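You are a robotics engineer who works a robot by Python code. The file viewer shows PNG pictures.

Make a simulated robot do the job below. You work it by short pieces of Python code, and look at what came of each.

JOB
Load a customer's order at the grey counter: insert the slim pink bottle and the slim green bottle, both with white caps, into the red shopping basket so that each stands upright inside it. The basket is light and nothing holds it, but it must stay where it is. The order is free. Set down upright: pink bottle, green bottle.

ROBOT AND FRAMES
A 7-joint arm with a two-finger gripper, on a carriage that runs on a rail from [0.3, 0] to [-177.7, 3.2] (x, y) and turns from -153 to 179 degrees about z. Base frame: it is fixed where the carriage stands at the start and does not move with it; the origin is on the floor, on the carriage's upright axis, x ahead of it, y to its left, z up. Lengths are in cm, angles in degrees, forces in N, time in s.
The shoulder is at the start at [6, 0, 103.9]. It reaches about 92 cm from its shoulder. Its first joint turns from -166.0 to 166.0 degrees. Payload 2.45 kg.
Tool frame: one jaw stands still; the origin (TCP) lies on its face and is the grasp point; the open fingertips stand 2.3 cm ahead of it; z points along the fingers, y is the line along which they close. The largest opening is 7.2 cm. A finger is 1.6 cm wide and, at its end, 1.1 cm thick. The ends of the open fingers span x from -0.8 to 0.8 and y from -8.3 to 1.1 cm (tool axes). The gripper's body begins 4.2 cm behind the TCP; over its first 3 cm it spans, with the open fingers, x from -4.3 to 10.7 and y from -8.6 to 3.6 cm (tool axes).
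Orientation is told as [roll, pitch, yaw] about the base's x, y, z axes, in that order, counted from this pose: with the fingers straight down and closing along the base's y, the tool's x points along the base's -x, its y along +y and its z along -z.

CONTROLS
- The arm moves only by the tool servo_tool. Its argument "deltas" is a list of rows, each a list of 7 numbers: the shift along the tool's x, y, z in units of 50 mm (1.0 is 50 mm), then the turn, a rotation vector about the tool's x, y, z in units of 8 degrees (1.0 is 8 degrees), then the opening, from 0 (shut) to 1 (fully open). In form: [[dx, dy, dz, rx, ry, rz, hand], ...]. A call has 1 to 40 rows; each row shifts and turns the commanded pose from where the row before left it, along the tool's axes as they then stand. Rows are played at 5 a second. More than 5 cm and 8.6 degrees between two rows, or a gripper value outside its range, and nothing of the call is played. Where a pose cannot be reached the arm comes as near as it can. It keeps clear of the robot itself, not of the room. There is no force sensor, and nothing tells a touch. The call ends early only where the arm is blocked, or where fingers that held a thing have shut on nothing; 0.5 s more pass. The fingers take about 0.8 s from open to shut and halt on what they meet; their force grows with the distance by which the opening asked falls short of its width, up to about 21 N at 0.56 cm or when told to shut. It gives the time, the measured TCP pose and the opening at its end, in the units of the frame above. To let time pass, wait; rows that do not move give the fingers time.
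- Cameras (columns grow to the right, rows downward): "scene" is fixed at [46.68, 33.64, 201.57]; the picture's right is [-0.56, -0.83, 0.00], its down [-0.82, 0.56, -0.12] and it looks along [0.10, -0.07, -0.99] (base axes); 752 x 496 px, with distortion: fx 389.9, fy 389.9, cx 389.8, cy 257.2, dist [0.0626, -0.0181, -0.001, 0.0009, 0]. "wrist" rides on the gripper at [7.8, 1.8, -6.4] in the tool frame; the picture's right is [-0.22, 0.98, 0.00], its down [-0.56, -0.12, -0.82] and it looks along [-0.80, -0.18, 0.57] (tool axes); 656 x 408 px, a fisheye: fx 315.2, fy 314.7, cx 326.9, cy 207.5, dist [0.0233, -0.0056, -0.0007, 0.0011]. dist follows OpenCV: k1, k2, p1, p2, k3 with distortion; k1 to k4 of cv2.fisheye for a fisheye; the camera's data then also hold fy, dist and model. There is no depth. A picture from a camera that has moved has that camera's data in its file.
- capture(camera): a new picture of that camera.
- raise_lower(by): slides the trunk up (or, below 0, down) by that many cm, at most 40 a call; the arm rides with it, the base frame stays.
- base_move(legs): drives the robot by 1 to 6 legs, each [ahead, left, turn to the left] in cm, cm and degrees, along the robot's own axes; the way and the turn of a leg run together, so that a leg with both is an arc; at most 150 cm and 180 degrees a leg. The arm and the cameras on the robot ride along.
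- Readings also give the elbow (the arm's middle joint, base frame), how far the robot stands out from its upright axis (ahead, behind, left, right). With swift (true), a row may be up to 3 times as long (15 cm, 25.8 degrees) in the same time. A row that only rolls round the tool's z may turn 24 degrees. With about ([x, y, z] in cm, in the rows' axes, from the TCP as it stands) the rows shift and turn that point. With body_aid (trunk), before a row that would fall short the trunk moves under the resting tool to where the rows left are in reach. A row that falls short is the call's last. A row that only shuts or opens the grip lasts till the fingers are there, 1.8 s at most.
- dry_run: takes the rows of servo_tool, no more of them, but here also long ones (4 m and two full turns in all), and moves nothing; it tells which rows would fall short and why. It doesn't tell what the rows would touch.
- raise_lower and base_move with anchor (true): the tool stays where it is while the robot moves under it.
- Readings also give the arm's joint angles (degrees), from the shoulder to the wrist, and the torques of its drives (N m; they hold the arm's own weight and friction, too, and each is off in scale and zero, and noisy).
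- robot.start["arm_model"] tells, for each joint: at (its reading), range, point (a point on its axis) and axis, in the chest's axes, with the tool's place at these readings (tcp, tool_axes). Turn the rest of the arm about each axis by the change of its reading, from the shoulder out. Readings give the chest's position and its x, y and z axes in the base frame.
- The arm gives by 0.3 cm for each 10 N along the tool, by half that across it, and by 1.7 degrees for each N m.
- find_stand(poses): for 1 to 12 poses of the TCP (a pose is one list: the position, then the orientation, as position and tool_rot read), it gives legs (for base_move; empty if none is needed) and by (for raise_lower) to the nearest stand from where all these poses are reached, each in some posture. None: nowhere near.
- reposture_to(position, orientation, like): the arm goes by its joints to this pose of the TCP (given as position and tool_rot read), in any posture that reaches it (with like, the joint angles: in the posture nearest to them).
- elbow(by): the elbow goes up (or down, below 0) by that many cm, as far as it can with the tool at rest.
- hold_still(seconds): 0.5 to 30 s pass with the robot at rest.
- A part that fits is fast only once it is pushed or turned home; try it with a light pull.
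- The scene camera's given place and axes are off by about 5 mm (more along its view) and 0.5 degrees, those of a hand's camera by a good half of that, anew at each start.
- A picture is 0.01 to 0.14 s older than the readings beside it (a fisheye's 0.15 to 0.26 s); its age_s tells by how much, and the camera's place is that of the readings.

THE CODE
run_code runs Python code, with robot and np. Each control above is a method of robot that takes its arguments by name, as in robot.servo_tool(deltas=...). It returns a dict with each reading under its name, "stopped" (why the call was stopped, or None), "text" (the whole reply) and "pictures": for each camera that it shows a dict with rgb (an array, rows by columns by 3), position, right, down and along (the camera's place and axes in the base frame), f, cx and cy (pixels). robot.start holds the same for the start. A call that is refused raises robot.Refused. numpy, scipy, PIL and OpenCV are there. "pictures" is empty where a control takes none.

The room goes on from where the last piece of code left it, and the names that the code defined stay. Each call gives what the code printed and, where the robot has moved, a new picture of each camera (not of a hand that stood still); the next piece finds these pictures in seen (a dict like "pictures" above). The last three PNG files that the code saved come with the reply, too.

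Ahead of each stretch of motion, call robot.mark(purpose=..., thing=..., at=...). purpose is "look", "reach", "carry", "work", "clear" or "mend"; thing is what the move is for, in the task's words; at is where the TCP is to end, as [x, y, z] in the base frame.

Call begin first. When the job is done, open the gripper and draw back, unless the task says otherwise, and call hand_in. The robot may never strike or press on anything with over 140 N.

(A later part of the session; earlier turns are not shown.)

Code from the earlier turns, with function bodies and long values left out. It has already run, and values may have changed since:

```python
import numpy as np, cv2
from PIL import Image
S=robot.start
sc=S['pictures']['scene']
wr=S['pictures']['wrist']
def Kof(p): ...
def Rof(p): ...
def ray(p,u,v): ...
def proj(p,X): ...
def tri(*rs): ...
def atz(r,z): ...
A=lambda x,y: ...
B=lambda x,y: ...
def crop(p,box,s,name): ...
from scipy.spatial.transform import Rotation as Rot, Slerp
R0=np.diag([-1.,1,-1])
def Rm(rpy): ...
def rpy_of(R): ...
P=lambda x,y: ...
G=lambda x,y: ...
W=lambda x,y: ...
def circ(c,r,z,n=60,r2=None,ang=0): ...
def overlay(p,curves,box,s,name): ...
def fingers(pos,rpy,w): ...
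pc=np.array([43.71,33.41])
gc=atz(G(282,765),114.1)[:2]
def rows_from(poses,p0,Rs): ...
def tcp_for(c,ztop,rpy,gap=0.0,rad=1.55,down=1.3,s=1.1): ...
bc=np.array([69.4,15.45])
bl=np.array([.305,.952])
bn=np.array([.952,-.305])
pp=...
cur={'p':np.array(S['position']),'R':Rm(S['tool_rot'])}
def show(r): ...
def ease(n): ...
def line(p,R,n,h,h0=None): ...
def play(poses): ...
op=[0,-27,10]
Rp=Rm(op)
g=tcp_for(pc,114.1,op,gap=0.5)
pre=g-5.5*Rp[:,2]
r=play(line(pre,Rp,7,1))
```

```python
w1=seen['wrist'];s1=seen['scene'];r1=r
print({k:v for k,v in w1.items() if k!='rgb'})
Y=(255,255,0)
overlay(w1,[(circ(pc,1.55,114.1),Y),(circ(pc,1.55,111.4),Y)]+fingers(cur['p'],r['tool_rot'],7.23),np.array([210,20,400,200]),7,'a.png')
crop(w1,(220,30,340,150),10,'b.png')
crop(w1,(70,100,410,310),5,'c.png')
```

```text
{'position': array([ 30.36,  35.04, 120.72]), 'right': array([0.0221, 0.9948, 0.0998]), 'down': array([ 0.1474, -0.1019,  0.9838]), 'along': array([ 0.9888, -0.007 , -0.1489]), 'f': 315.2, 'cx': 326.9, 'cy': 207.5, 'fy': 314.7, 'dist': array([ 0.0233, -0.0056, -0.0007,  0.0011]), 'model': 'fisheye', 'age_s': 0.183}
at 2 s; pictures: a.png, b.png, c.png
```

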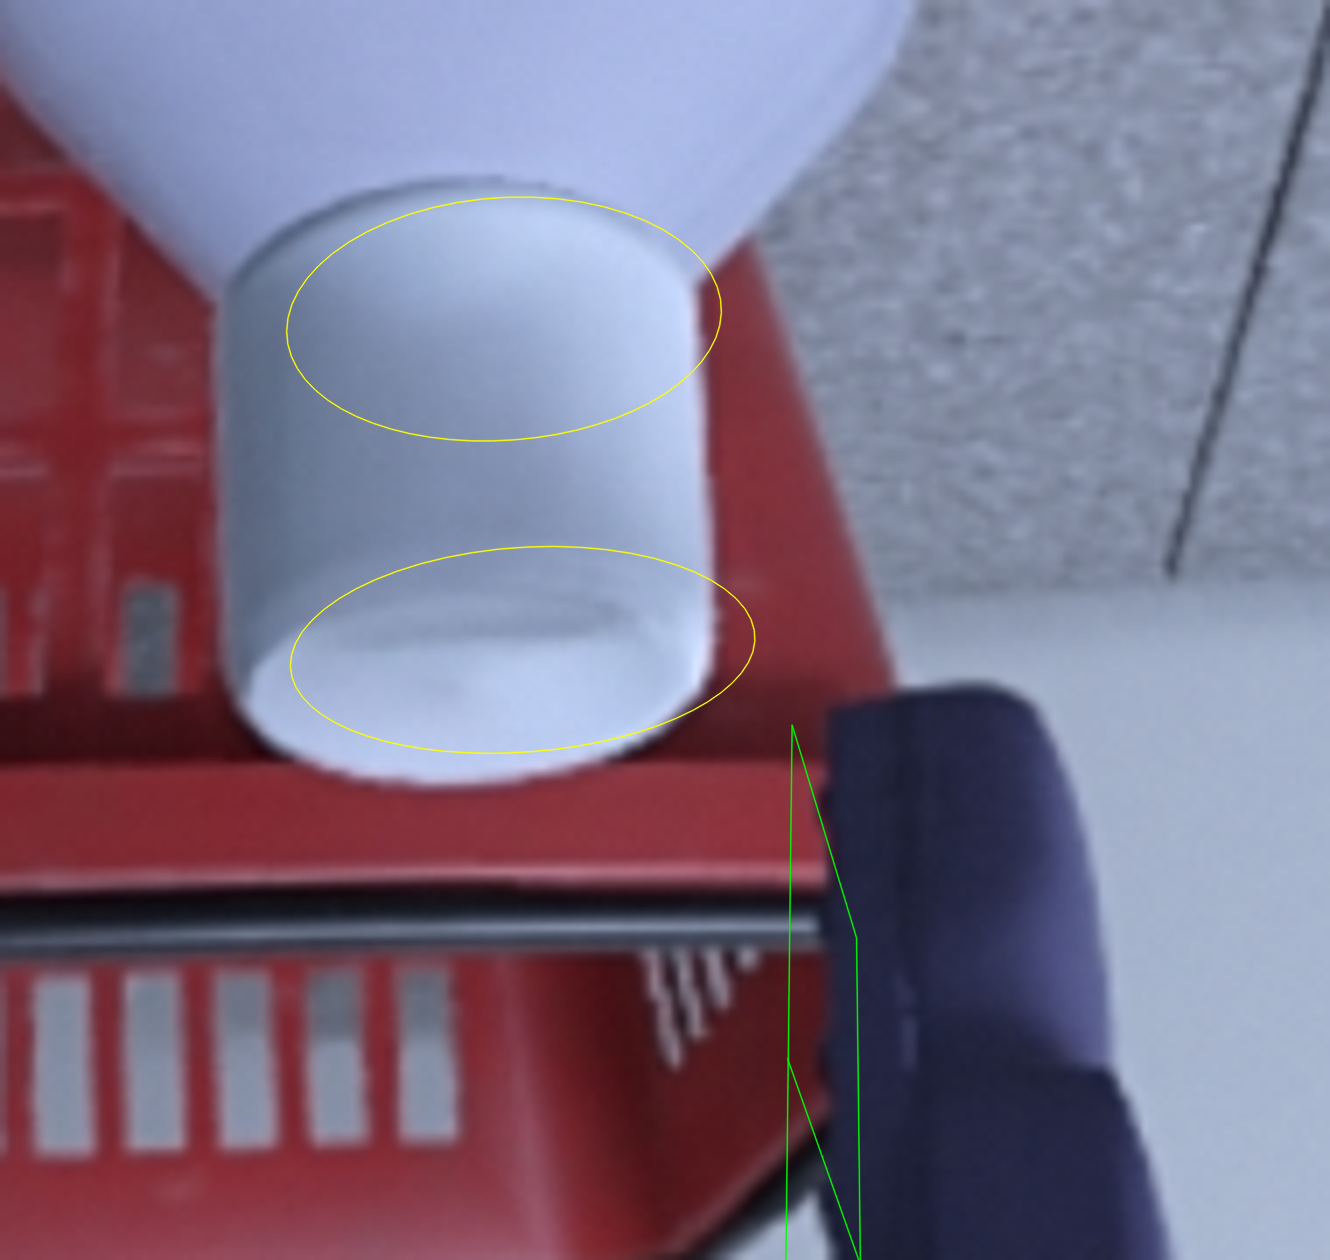

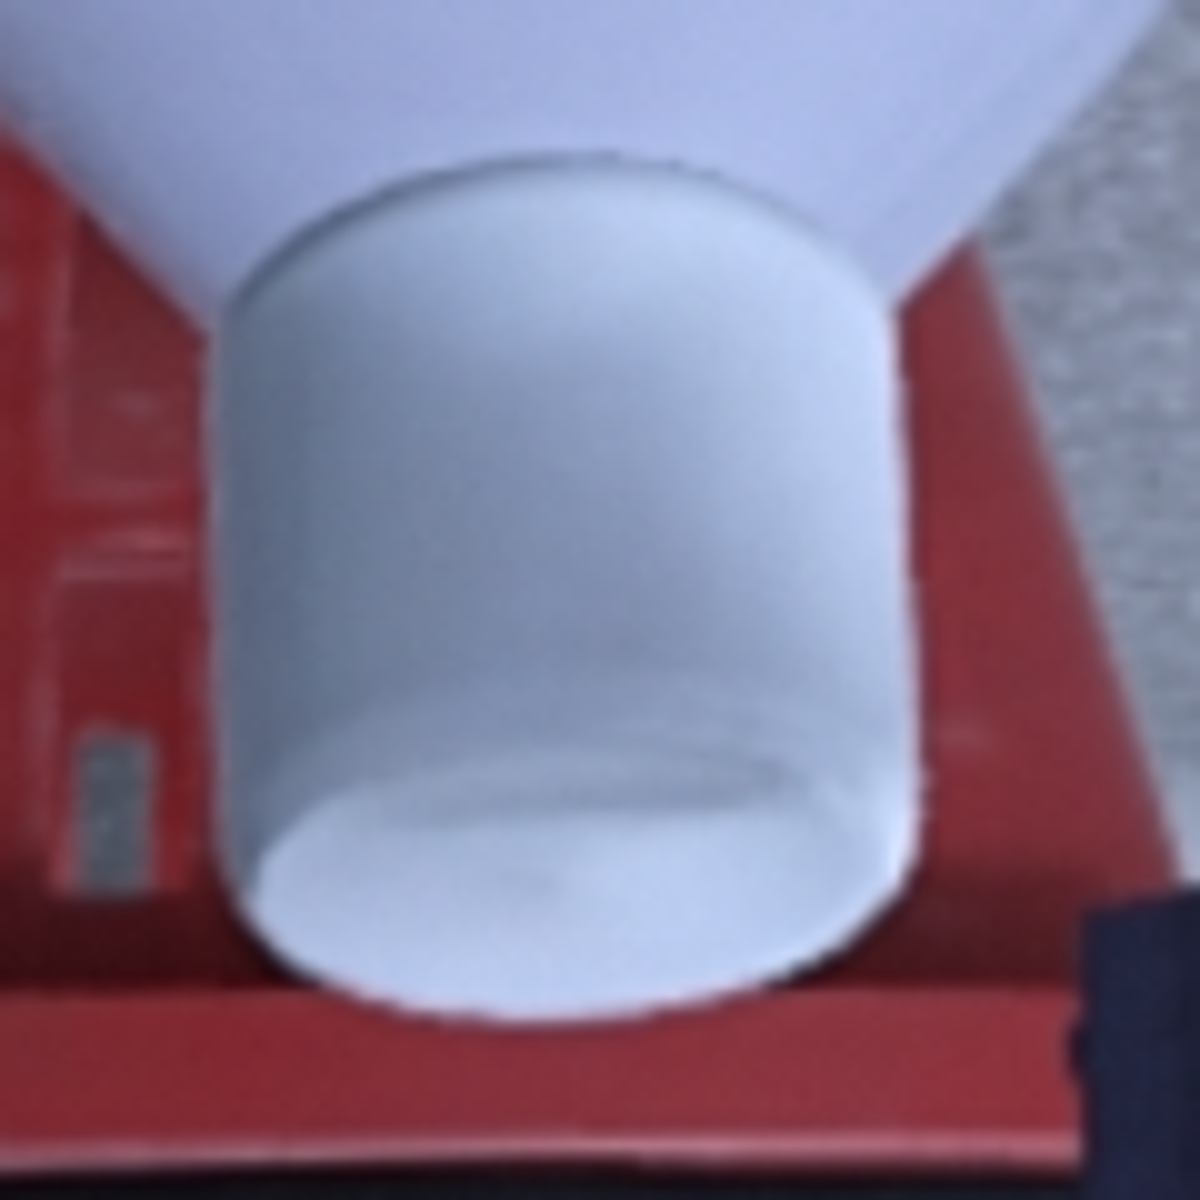

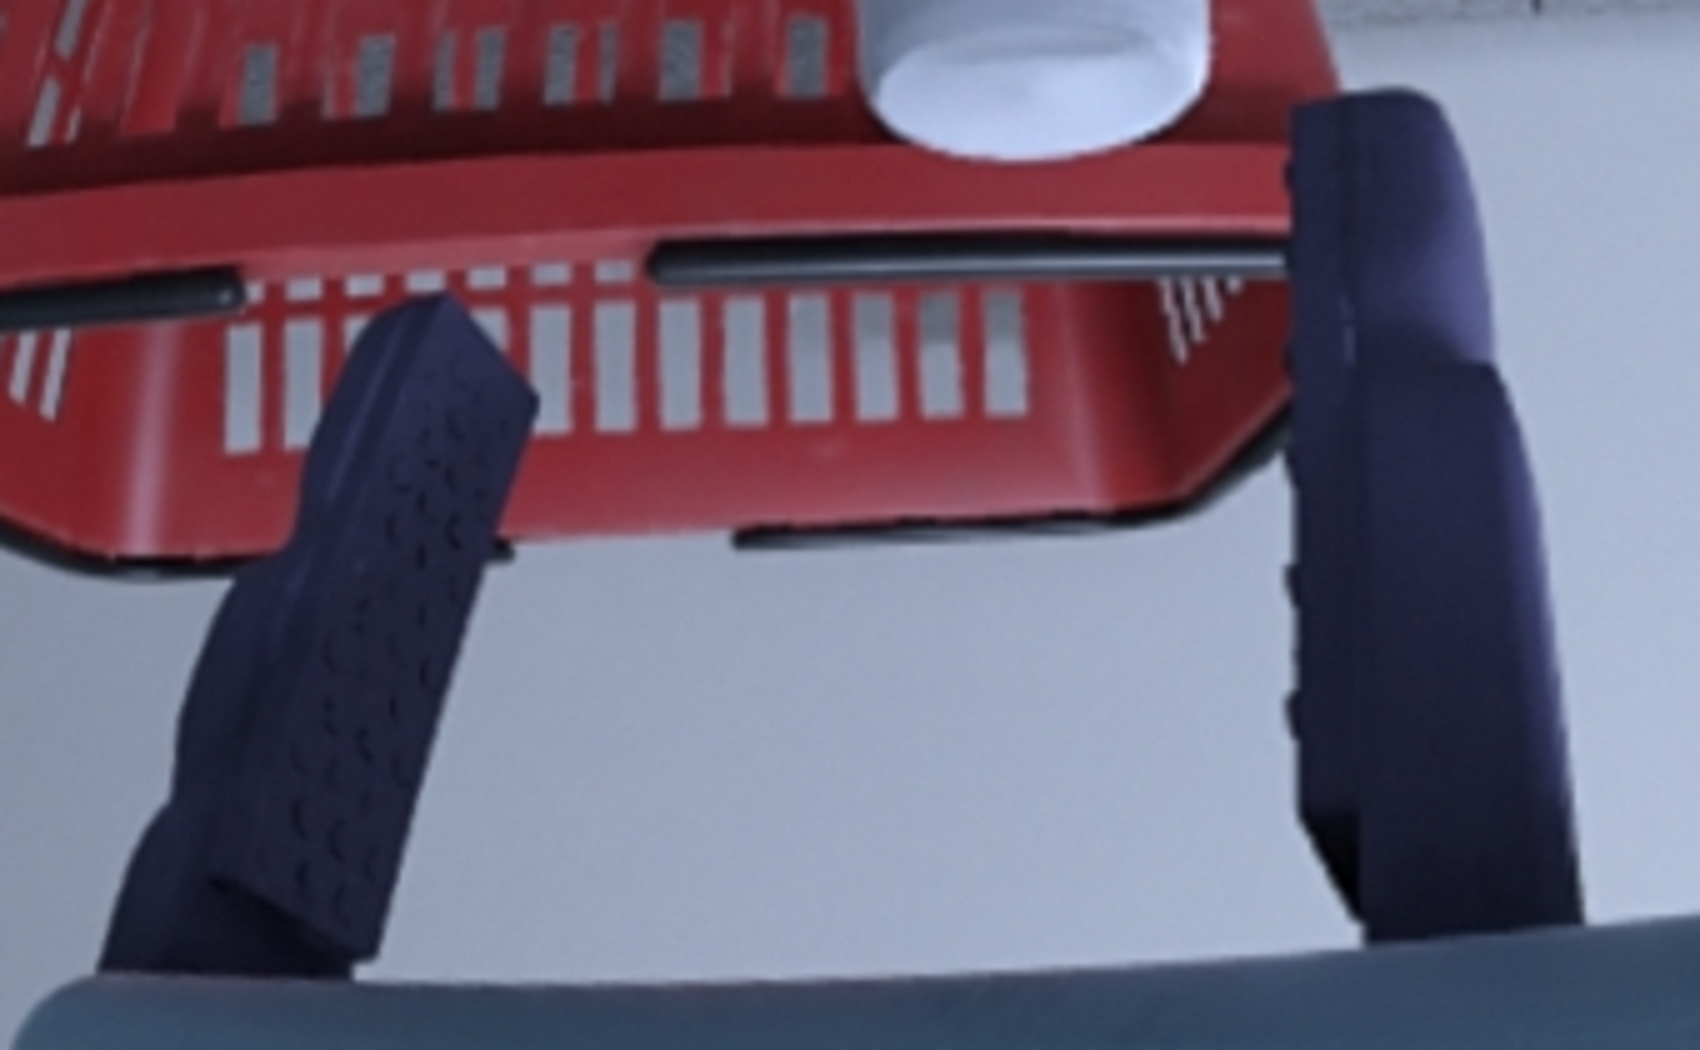

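```python
from scipy.optimize import least_squares
def px(box,s,x,y): return np.array([box[0]+(x+.5)/s-.5,box[1]+(y+.5)/s-.5])
def adj(p,d,e=None):
    q=dict(p);R=Rof(p);U,_,V=np.linalg.svd(R);R=U@V
    d=np.array(d)+(0 if e is None else e)
    q['position']=p['position']+R.T@d[:3]
    R2=Rot.from_rotvec(d[3:],degrees=True).as_matrix()@R
    q['right'],q['down'],q['along']=R2;return q
cpx=lambda x,y:px((70,100),5,x,y); bpx=lambda x,y:px((220,30),10,x,y); apx=lambda x,y:px((250,70),4,x,y); b0=lambda x,y:px((0,0),2.5,x,y); c0=lambda x,y:px((300,0),6,x,y)
p1=np.array(r1['position']);R1=Rm(r1['tool_rot'])
pts=[({'s':apx(1120,697),'0':b0(213,187)},[38,-10.2,87]),
({'s':apx(12,497),'0':b0(1121,550),'1':px((210,20),7,1171,578)},[97,49,86.4]),
({'s':apx(735,655),'0':b0(565,586),'1':cpx(246,292)},[54.3,15.6,110.3]),
({'s':apx(602,695),'0':b0(750,597),'1':cpx(646,263)},[57,23.7,110.3]),
({'s':apx(464,243),'1':cpx(733,540)},[84.5,15,110.3]),
({'s':apx(592,204),'1':cpx(514,551)},[82,7,110.3])]
def side(cam,uv,c,zt,zb,rt,rb):
    o,d=ray(cam,*uv);t=((c-o[:2])@d[:2])/(d[:2]@d[:2]);X=o+t*d
    return np.linalg.norm(X[:2]-c)-(rb+(rt-rb)*(X[2]-zb)/(zt-zb))
def ring(cam,uv,c,z,rr):
    o,d=ray(cam,*uv);X=o+d*(z-o[2])/d[2];return (np.linalg.norm(X[:2]-c)-rr)*abs(d[2])
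def res(x):
    dw,ds,e0,e1=x[:6],x[6:12],x[12:18],x[18:24];c=x[24:26];zt,zb,rt,rb,zp,fw,fz=x[26:33];Pn=x[33:].reshape(-1,3)
    C={'s':adj(sc,ds),'0':adj(wr,dw,e0),'1':adj(w1,dw,e1)};Cf=adj(w1,dw)
    o=[*(dw/[.2,.2,.3,.3,.3,.3]),*(ds/[.4,.4,.7,.4,.4,.4]),*(e0/.1),*(e1/.1),(fw-.8)/.04,(fz-2.3)/.05]
    for X,uv in [([fw,0,fz],cpx(1293,105)),([fw,-7.23,fz],cpx(447,290)),([-fw,-7.23,fz],cpx(540,398)),([fw,0,zp],cpx(1300,815)),([fw,-7.23,zp],cpx(215,880)),([-fw,-7.23,zp],cpx(375,958))]:
        o+=list((proj(Cf,p1+R1@X)[0]-uv)/1.2)
    for (ob,_),X in zip(pts,Pn):
        for k,uv in ob.items(): o+=list((proj(C[k],X)[0]-uv)/.7)
    o+=[(Pn[0,2]-Pn[1,2])/.1]+list((Pn[3:,2]-Pn[2,2])/.1)
    for k,uvs in {'1':[bpx(212,400),bpx(215,800),bpx(898,350),bpx(920,800)],'0':[c0(612,880),c0(633,1020)]}.items():
        o+=[side(C[k],uv,c,zt,zb,rt,rb)/.03 for uv in uvs]
    o+=[ring(C['1'],bpx(550,1022),c,zt,rt-.1)/.04,ring(C['0'],c0(480,1160),c,zt,rt-.08)/.04]
    o+=[ring(C['1'],uv,c,zb,rb)/.04 for uv in (bpx(580,160),bpx(300,240),bpx(820,240))]+[ring(C['0'],c0(480,778),c,zb,rb)/.04]
    o+=list((proj(C['s'],[*c,zt])[0]-px((370,285),16,455,475))/.4)
    return np.array(o)
x0=np.r_[np.zeros(24),pc,114.1,111.4,1.6,1.6,-3,.8,2.3,np.ravel([p for _,p in pts])]
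f=least_squares(res,x0);x=f.x
np.set_printoptions(suppress=True,precision=2,linewidth=150)
print(f.cost,x[:24].reshape(4,6),x[24:33],x[33:].reshape(-1,3),f.fun,sep='\n')
print(np.sqrt(np.diag(np.linalg.inv(f.jac.T@f.jac)))[24:33])
dw=x[:6].copy();ds=x[6:12].copy()
```

```text
14.916065833017036
[[-0.19  0.05  0.5  -0.25 -0.    0.07]
 [ 0.17 -0.19  0.3  -0.3  -0.05  0.08]
 [ 0.05  0.09 -0.    0.09  0.   -0.  ]
 [-0.03 -0.07 -0.05 -0.11  0.01 -0.  ]]
[ 44.09  32.85 114.11 111.21   1.63   1.72  -3.02   0.78   2.28]
[[ 38.53 -11.22  86.1 ]
 [ 97.52  48.69  86.11]
 [ 54.99  15.23 109.97]
 [ 57.41  23.13 109.95]
 [ 85.16  14.31 109.99]
 [ 82.79   6.41 109.98]]
[-0.95  0.26  1.67 -0.82 -0.01  0.23  0.44 -0.47  0.43 -0.75 -0.14  0.21  0.47  0.86 -0.01  0.91  0.04 -0.02 -0.27 -0.72 -0.51 -1.09  0.08 -0.
 -0.49 -0.31  0.02 -0.59 -0.48 -0.63  0.07  0.64 -0.83  0.27  1.93 -0.79 -0.45  0.96 -0.32 -0.08 -0.23 -0.04 -0.03  0.13 -0.48  1.03  0.43 -0.93
 -0.36 -0.02  1.24  0.76 -1.36 -0.4  -0.32  0.19 -0.65 -0.41  0.45  0.45  0.08 -0.1   0.06 -0.33  0.38 -0.08  0.3  -0.18 -0.03 -0.19  0.23  0.11
 -0.72  0.81  0.38 -0.12  0.54 -0.59  0.41 -0.48  0.81  0.07 -0.65 -0.57  0.37 -0.12]
[0.22 0.09 0.17 0.2  0.03 0.03 0.07 0.02 0.05]
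at 2 s; pictures: none, as the robot has not moved
```

```python
pc=np.array([44.09,32.85])
g=tcp_for(pc,114.11,op,gap=0.2,rad=1.68,down=1.25)
robot.mark(purpose='reach',thing='pink bottle',at=[float(x) for x in g.round(1)])
r=play(line(g,Rp,6,0.7,1))
w2=robot.capture(camera='wrist')['pictures']['wrist'];r2=r
overlay(adj(w2,dw),[(circ(pc,1.63,114.11),Y),(circ(pc,1.72,111.2),Y)]+fingers(cur['p'],r['tool_rot'],r['width']),np.array([150,20,410,260]),5,'a.png')
```

```text
aim [ 43.27  34.61 113.84] [ -0. -27.  10.]
stopped None
time 3.6
position [43.25, 34.59, 113.93]
tool_rot [0.2, -26.9, 9.9]
width 4.92
joint angles [-40.7, 14.5, 9.7, 104.3, -41.8, 50.6, 44.2]
joint torques [-0.54, -24.7, 0.22, -9.68, -0.45, -0.03, -0.04]
elbow [15.94, 9.76, 142.33]
trunk travel left (down, up) [-52.2, 6.8]
at 4 s; pictures: scene, wrist, a.png
```

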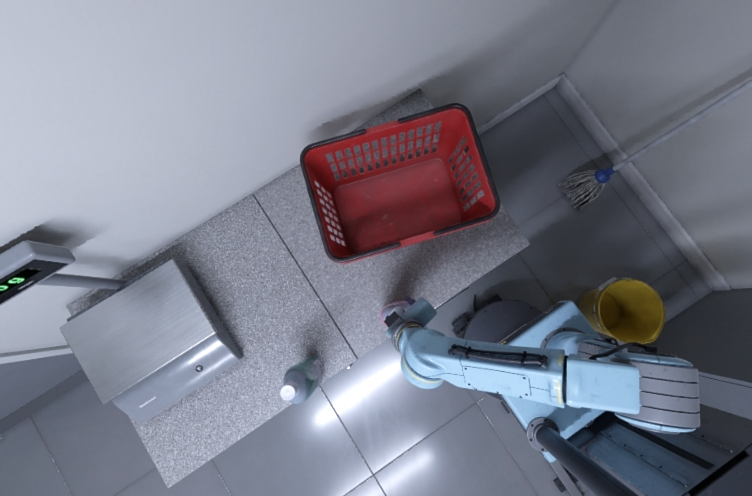

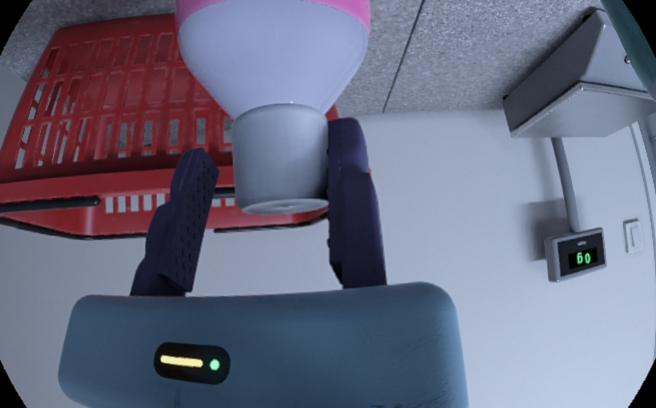

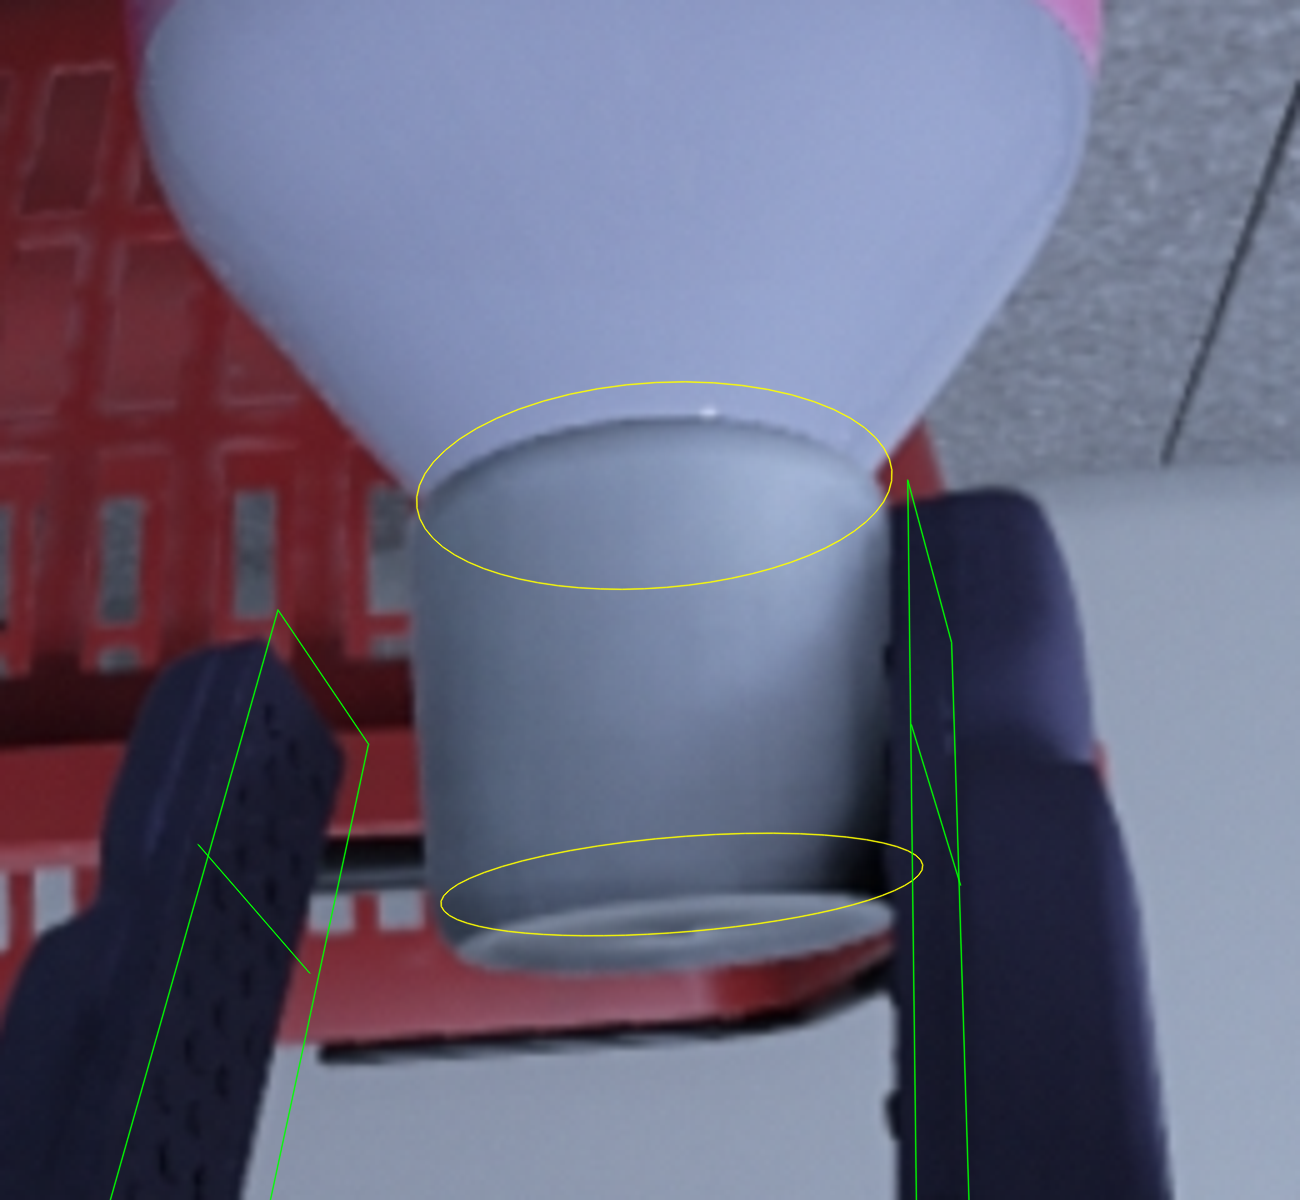

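```python
r=robot.servo_tool(deltas=[[0,0,0,0,0,0,0]]);show(r);r3=r;w3=r['pictures']['wrist']
pp=np.array([69.9,14.9])-7*bl-0.5*bn
robot.mark(purpose='carry',thing='pink bottle',at=[float(x) for x in tcp_for(pp,114.5,op,rad=1.65,down=1.2).round(1)])
if 2.7<r['width']<3.7:
    r=robot.raise_lower(by=6.5);show(r)
Image.fromarray(w3['rgb']).save('a.png')
```

```text
stopped None
time 4.4
position [43.26, 34.54, 113.93]
tool_rot [0.1, -26.9, 10.0]
width 3.24
joint angles [-40.7, 14.4, 9.7, 104.3, -41.9, 50.7, 44.1]
joint torques [-0.78, -24.28, 0.36, -9.83, -0.41, -0.23, 0.09]
elbow [15.94, 9.76, 142.33]
trunk travel left (down, up) [-52.2, 6.8]
Traceback (most recent call last):
  File "code9", line 2, in <module>
    r=robot.servo_tool(deltas=[[0,0,0,0,0,0,0]]);show(r);r3=r;w3=r['pictures']['wrist']
                                                                 ~~~~~~~~~~~~~^^^^^^^^^
KeyError: 'wrist'
at 4 s; pictures: scene, wrist
```

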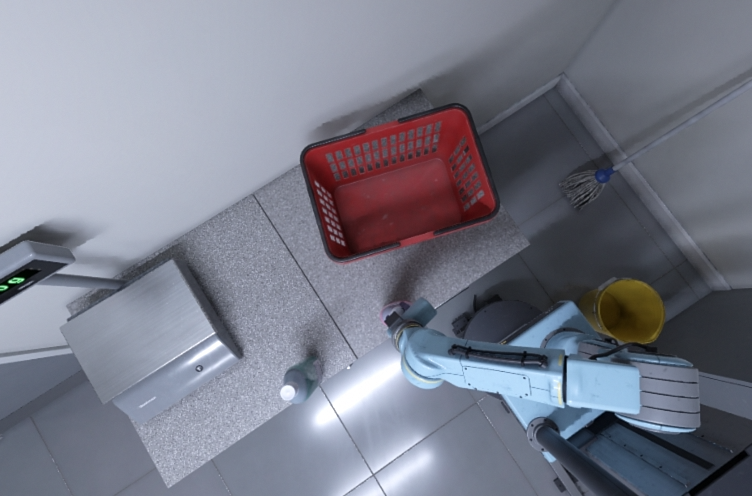

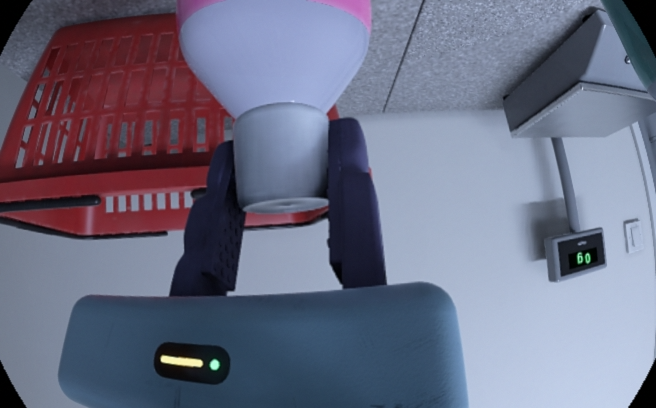

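```python
w3=seen['wrist']
bc=np.array([69.9,14.9])
pp=bc-7*bl-0.5*bn
robot.mark(purpose='carry',thing='pink bottle',at=[float(x) for x in tcp_for(pp,114.5,op,rad=1.65,down=1.2).round(1)])
r=robot.raise_lower(by=6.5);show(r);r4=r
```

```text
stopped None
time 5.8
position [43.2, 34.56, 120.43]
tool_rot [0.1, -27.2, 10.0]
width 3.2
joint angles [-40.4, 14.5, 10.2, 104.4, -42.3, 50.5, 44.8]
joint torques [-0.11, -30.58, 0.24, -12.92, -0.69, -0.41, -0.14]
elbow [16.43, 9.5, 149.0]
trunk travel left (down, up) [-58.7, 0.3]
at 6 s; pictures: scene, wrist
```

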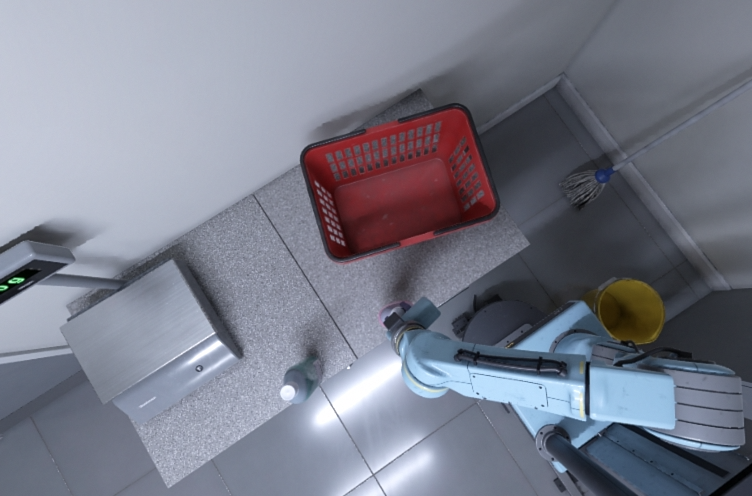

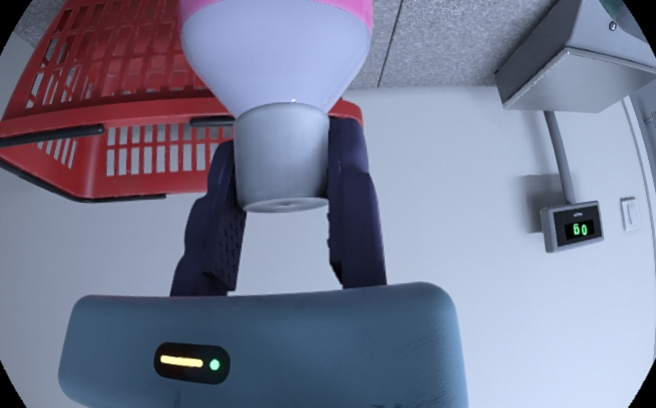

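```python
from scipy.interpolate import BSpline
w4=seen['wrist']
def curve(ctrl,n):
    ctrl=np.array(ctrl,float);m=len(ctrl);k=min(3,m-1)
    t=np.r_[np.zeros(k),np.linspace(0,1,m-k+1),np.ones(k)]
    Pp=BSpline(t,ctrl,k)(np.linspace(0,1,600));L=np.r_[0,np.cumsum(np.linalg.norm(np.diff(Pp,axis=0),axis=1))]
    s=ease(n);return np.c_[[np.interp(s*L[-1],L,Pp[:,i]) for i in range(3)]].T,s
gp0=np.array(r3['position']);offp=gp0[:2]-pc
def PB(n,l,lift): return np.r_[bc+n*bn+l*bl+offp,gp0[2]+lift]
ctrl=[cur['p'],cur['p']+[0,0,9],PB(-27,7,28),PB(-14.5,-1,28.3),PB(-2,-6.5,28),PB(-.5,-7,14),PB(-.5,-7,1.6)]
Pp,s=curve(ctrl,28)
for q in Pp:
    d=q[:2]-offp-bc;print(np.array([d@bn,d@bl,86.1+q[2]-gp0[2]]),end=' ')
poses=[(q,Rp,0) for q in Pp]
nn=(Pp[:,:2]-offp-bc)@bn;bot=86.1+Pp[:,2]-gp0[2]
clear=bot[(nn>-20)&(nn<-9)].min()-110.5
d=robot.dry_run(deltas=rows_from(poses,cur['p'],cur['R']));print(d['text'],clear)
if 'every row' in d['text'] and clear>2.5: r=play(poses);r5=r
```

```text
[-30.11   9.22  92.86] [-30.1    9.21  93.62] [-30.08   9.19  94.84] [-30.     9.14  96.48] [-29.85   9.04  98.49] [-29.57   8.84 100.83] [-29.1    8.51 103.44] [-28.32   7.98 106.23] [-27.09   7.16 109.03] [-25.22   5.91 111.5 ] [-22.64   4.25 113.2 ] [-19.65   2.39 114.03] [-16.46   0.51 114.28] [-13.18  -1.28 114.29] [ -9.83  -2.95 114.07] [ -6.59  -4.45 113.14] [ -3.95  -5.6  110.98] [ -2.37  -6.26 107.93] [ -1.53  -6.6  104.7 ] [ -1.07  -6.78 101.56] [-0.8  -6.89 98.64] [-0.65 -6.94 95.97] [-0.57 -6.97 93.6 ] [-0.53 -6.99 91.58] [-0.51 -6.99 89.94] [-0.5  -6.99 88.72] [-0.5  -7.   87.96] [-0.5 -7.  87.7] every row is in reach 3.525446679718783
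aim [ 66.46  10.08 115.53] [  0. -27.  10.]
stopped None
time 12.4
position [66.58, 10.05, 115.74]
tool_rot [-0.1, -26.7, 10.0]
width 3.2
joint angles [-6.3, 28.8, 4.5, 90.1, -14.1, 40.0, -7.9]
joint torques [-0.37, -40.3, 0.07, -13.04, -0.31, -0.85, -0.08]
elbow [28.63, 2.84, 144.17]
trunk travel left (down, up) [-58.7, 0.3]
at 12 s; pictures: scene, wrist
```

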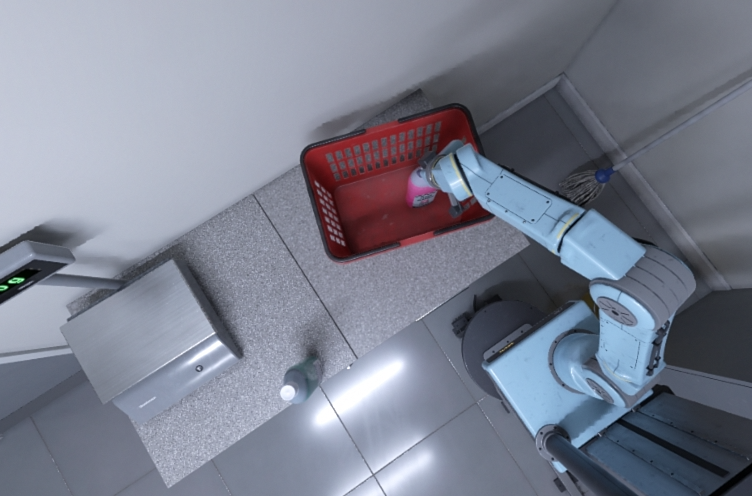

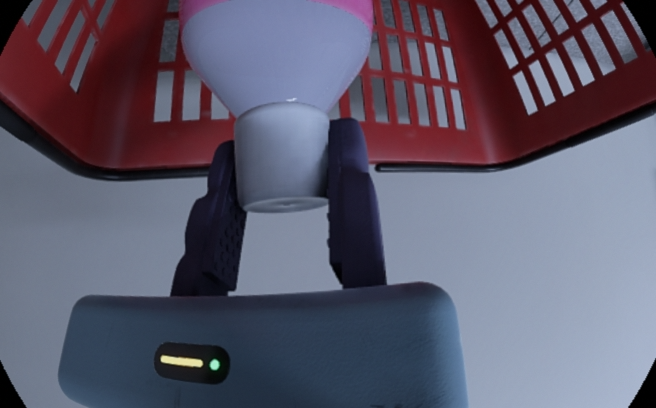

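```python
w5=seen['wrist'];s5=seen['scene']
r=play(line(cur['p']-[0,0,1.6],cur['R'],4,0));r6=r
```

```text
aim [ 66.58  10.05 114.14] [ -0.1 -26.7  10. ]
stopped None
time 13.4
position [66.42, 10.05, 114.58]
tool_rot [-0.2, -27.1, 10.0]
width 3.2
joint angles [-6.5, 29.5, 4.3, 91.4, -13.7, 37.4, -6.9]
joint torques [-0.11, -32.72, -0.71, -9.1, -0.38, -0.36, 0.01]
elbow [29.22, 3.12, 143.87]
trunk travel left (down, up) [-58.7, 0.3]
at 13 s; pictures: scene, wrist
```

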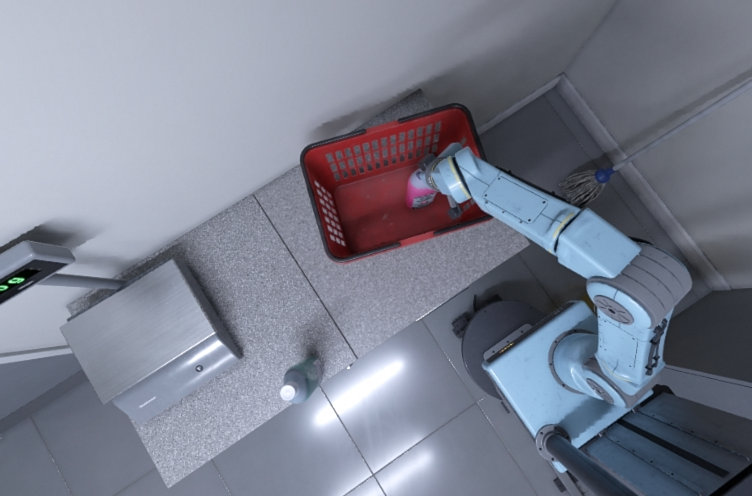

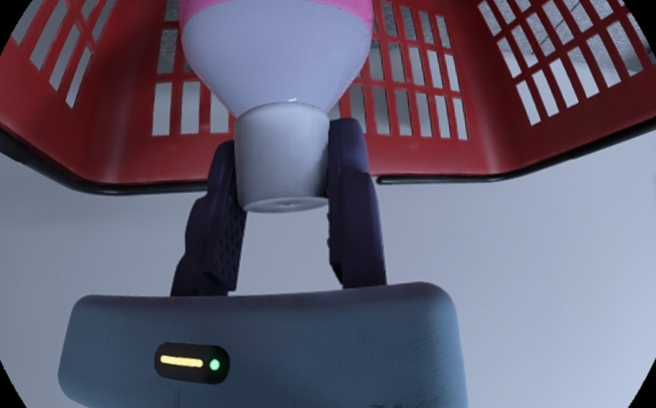

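```python
w6=seen['wrist'];s6=seen['scene']
sa=adj(sc,ds)
gc=atz(ray(sa,*px((270,345),16,282,765)),114.1)[:2];print(gc)
def bottle(c,z0,ang): return [(circ(c,1.63,z0+28),Y),(circ(c,1.7,z0+25.1),Y),(circ(c,3.9,z0+20.6,r2=2.5,ang=ang),Y),(circ(c,4.2,z0+.2,r2=2.7,ang=ang),Y)]
overlay(adj(w1,dw),bottle(gc,86.1,-25),np.array([540,0,656,150]),7,'a.png')
overlay(adj(s6,ds),bottle(cur['p'][:2]-offp,86.7,71),np.array([380,130,490,240]),9,'b.png')
overlay(sa,bottle(gc,86.1,-25),np.array([270,345,335,410]),14,'c.png')
```

```text
[43.85 61.8 ]
at 13 s; pictures: a.png, b.png, c.png
```

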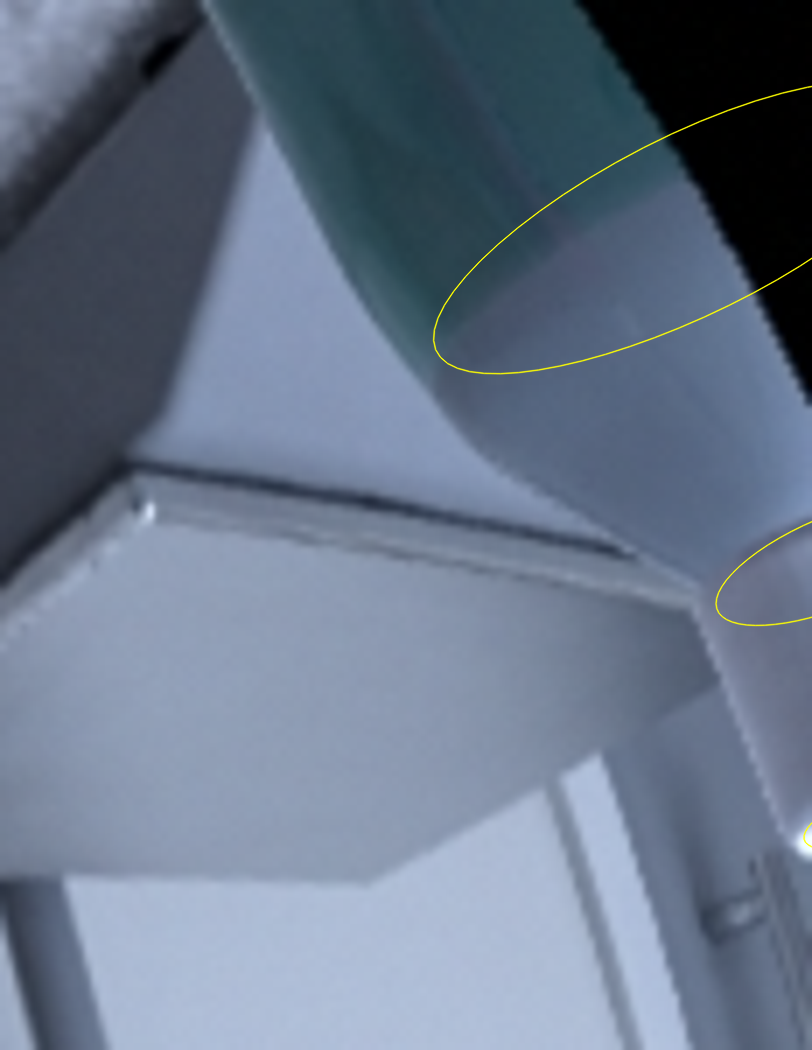

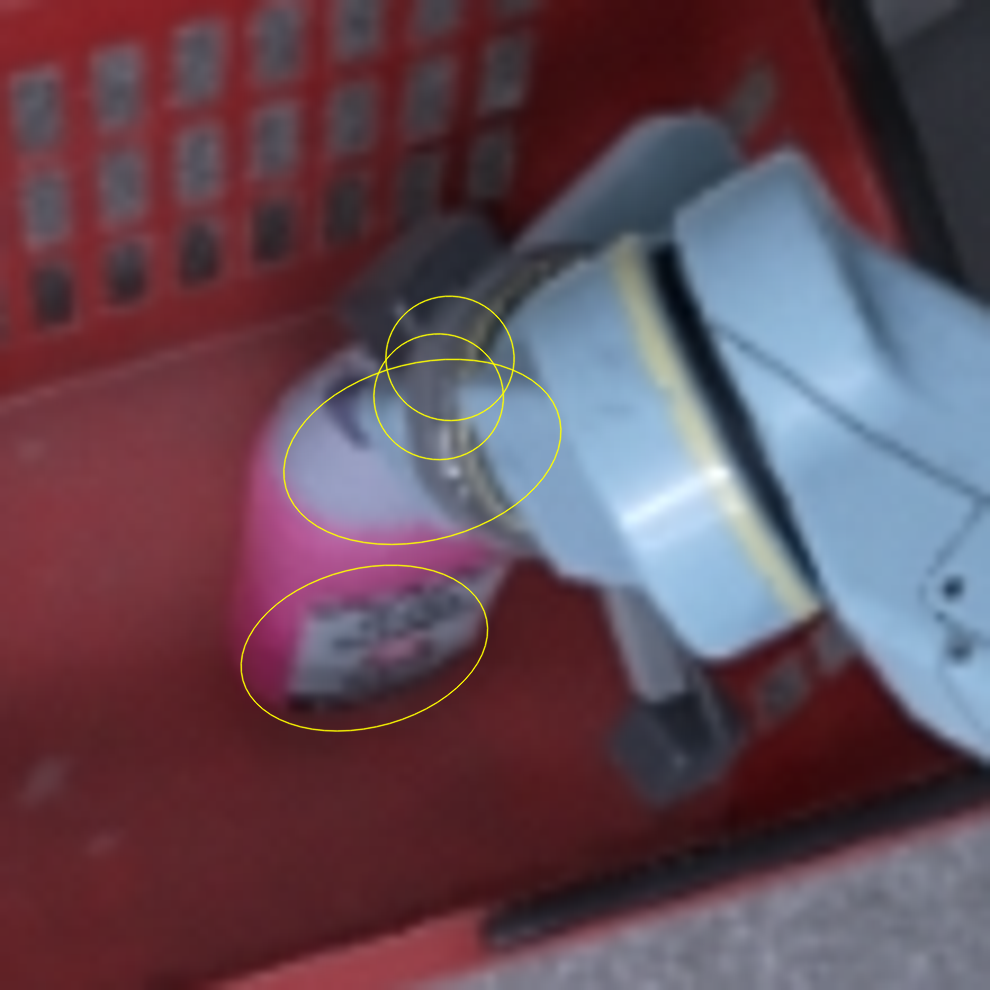

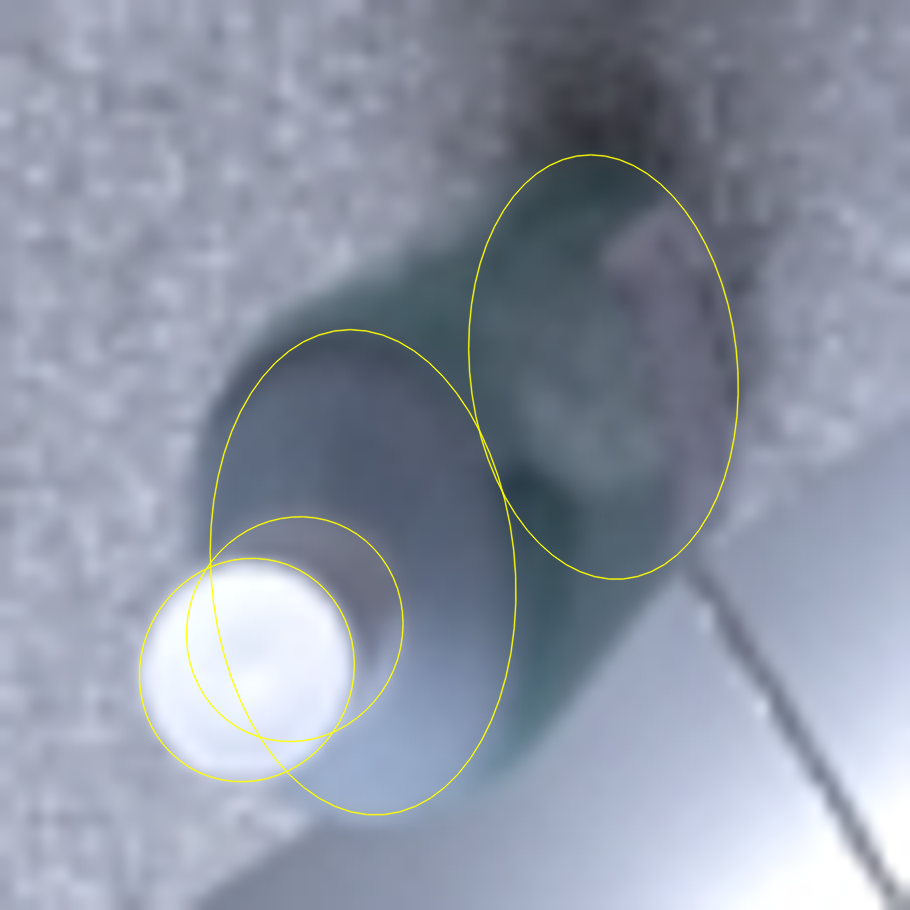

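```python
p=cur['p'].copy();R=cur['R'].copy()
end=p+0.8*R[:,1]-6.5*R[:,2]
robot.mark(purpose='clear',thing='pink bottle',at=[float(x) for x in end.round(1)])
poses=[(p,R,0.75)]+[(p+a*R[:,1]-b*R[:,2],R,0.75) for a,b in [(.3,.2),(.55,1.2),(.7,3.2),(.8,5.4),(.8,6.5)]]
r=play(poses)
```

```text
aim [ 63.36  10.35 120.36] [ -0.2 -27.1  10. ]
stopped None
time 15.5
position [63.32, 10.34, 119.8]
tool_rot [-0.2, -26.9, 10.0]
width 5.42
joint angles [-7.2, 22.7, 4.3, 92.7, -15.0, 43.8, -8.2]
joint torques [-0.21, -29.05, 0.07, -10.22, -0.2, -0.29, -0.09]
elbow [25.05, 2.85, 146.35]
trunk travel left (down, up) [-58.7, 0.3]
at 16 s; pictures: scene, wrist
```

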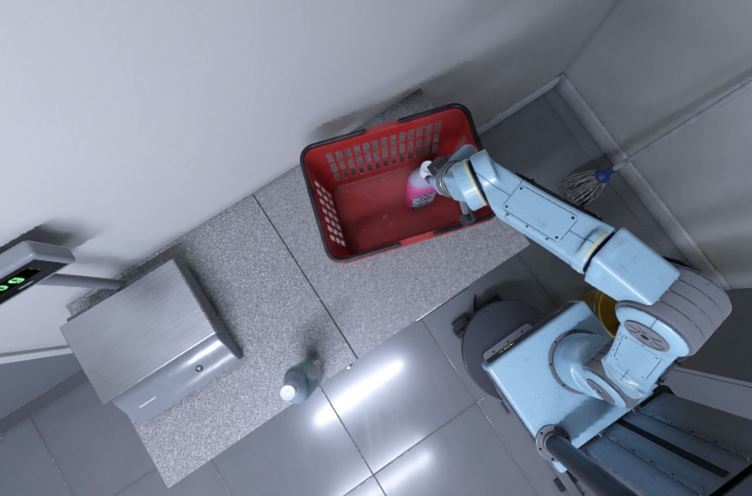

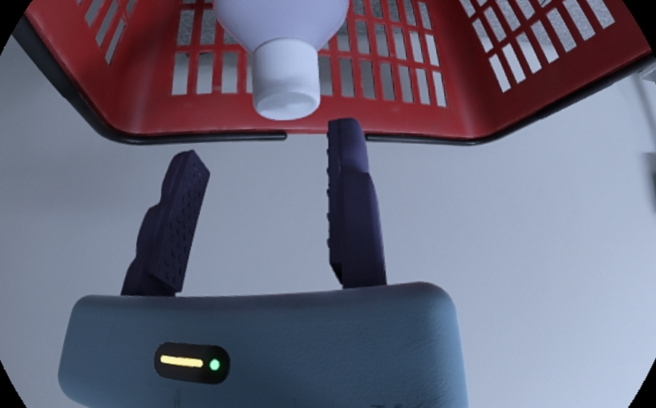

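```python
w7=seen['wrist'];r7=r
og=[0,-27,58];Rg=Rm(og)
gc=np.array([44.0,61.8])
gg=tcp_for(gc,114.1,og,gap=0.5,rad=1.68,down=1.25)
pre=gg-5*Rg[:,2]
Pp,s=curve([cur['p'],(cur['p']+pre)/2+[0,0,4],pre],19)
sl=Slerp([0,1],Rot.from_matrix([cur['R'],Rg]))
poses=[(q,sl(min(t,1)).as_matrix(),.75) for q,t in zip(Pp,s)]
d=robot.dry_run(deltas=rows_from(poses+[(gg,Rg,.75)],cur['p'],cur['R']));print(d['text'])
robot.mark(purpose='reach',thing='green bottle',at=[float(x) for x in gg.round(1)])
if 'every row' in d['text']:
    r=play(poses);r8=r
    w8=robot.capture(camera='wrist')['pictures']['wrist']
    overlay(adj(w8,dw),bottle(gc,86.1,-25)[:2]+fingers(cur['p'],r['tool_rot'],r['width']),np.array([180,20,400,200]),6,'a.png')
    crop(w8,(220,30,340,150),10,'b.png')
```

```text
every row is in reach
aim [ 40.68  60.61 118.29] [  0. -27.  58.]
stopped None
time 20.3
position [40.68, 60.51, 118.37]
tool_rot [-0.2, -26.9, 58.4]
width 5.42
joint angles [-52.1, 41.1, 16.5, 64.0, -32.2, 58.3, -4.0]
joint torques [-0.28, -38.22, 1.09, -9.85, -0.19, -0.38, -0.03]
elbow [23.0, 23.93, 138.47]
trunk travel left (down, up) [-58.7, 0.3]
at 20 s; pictures: scene, wrist, a.png, b.png
```

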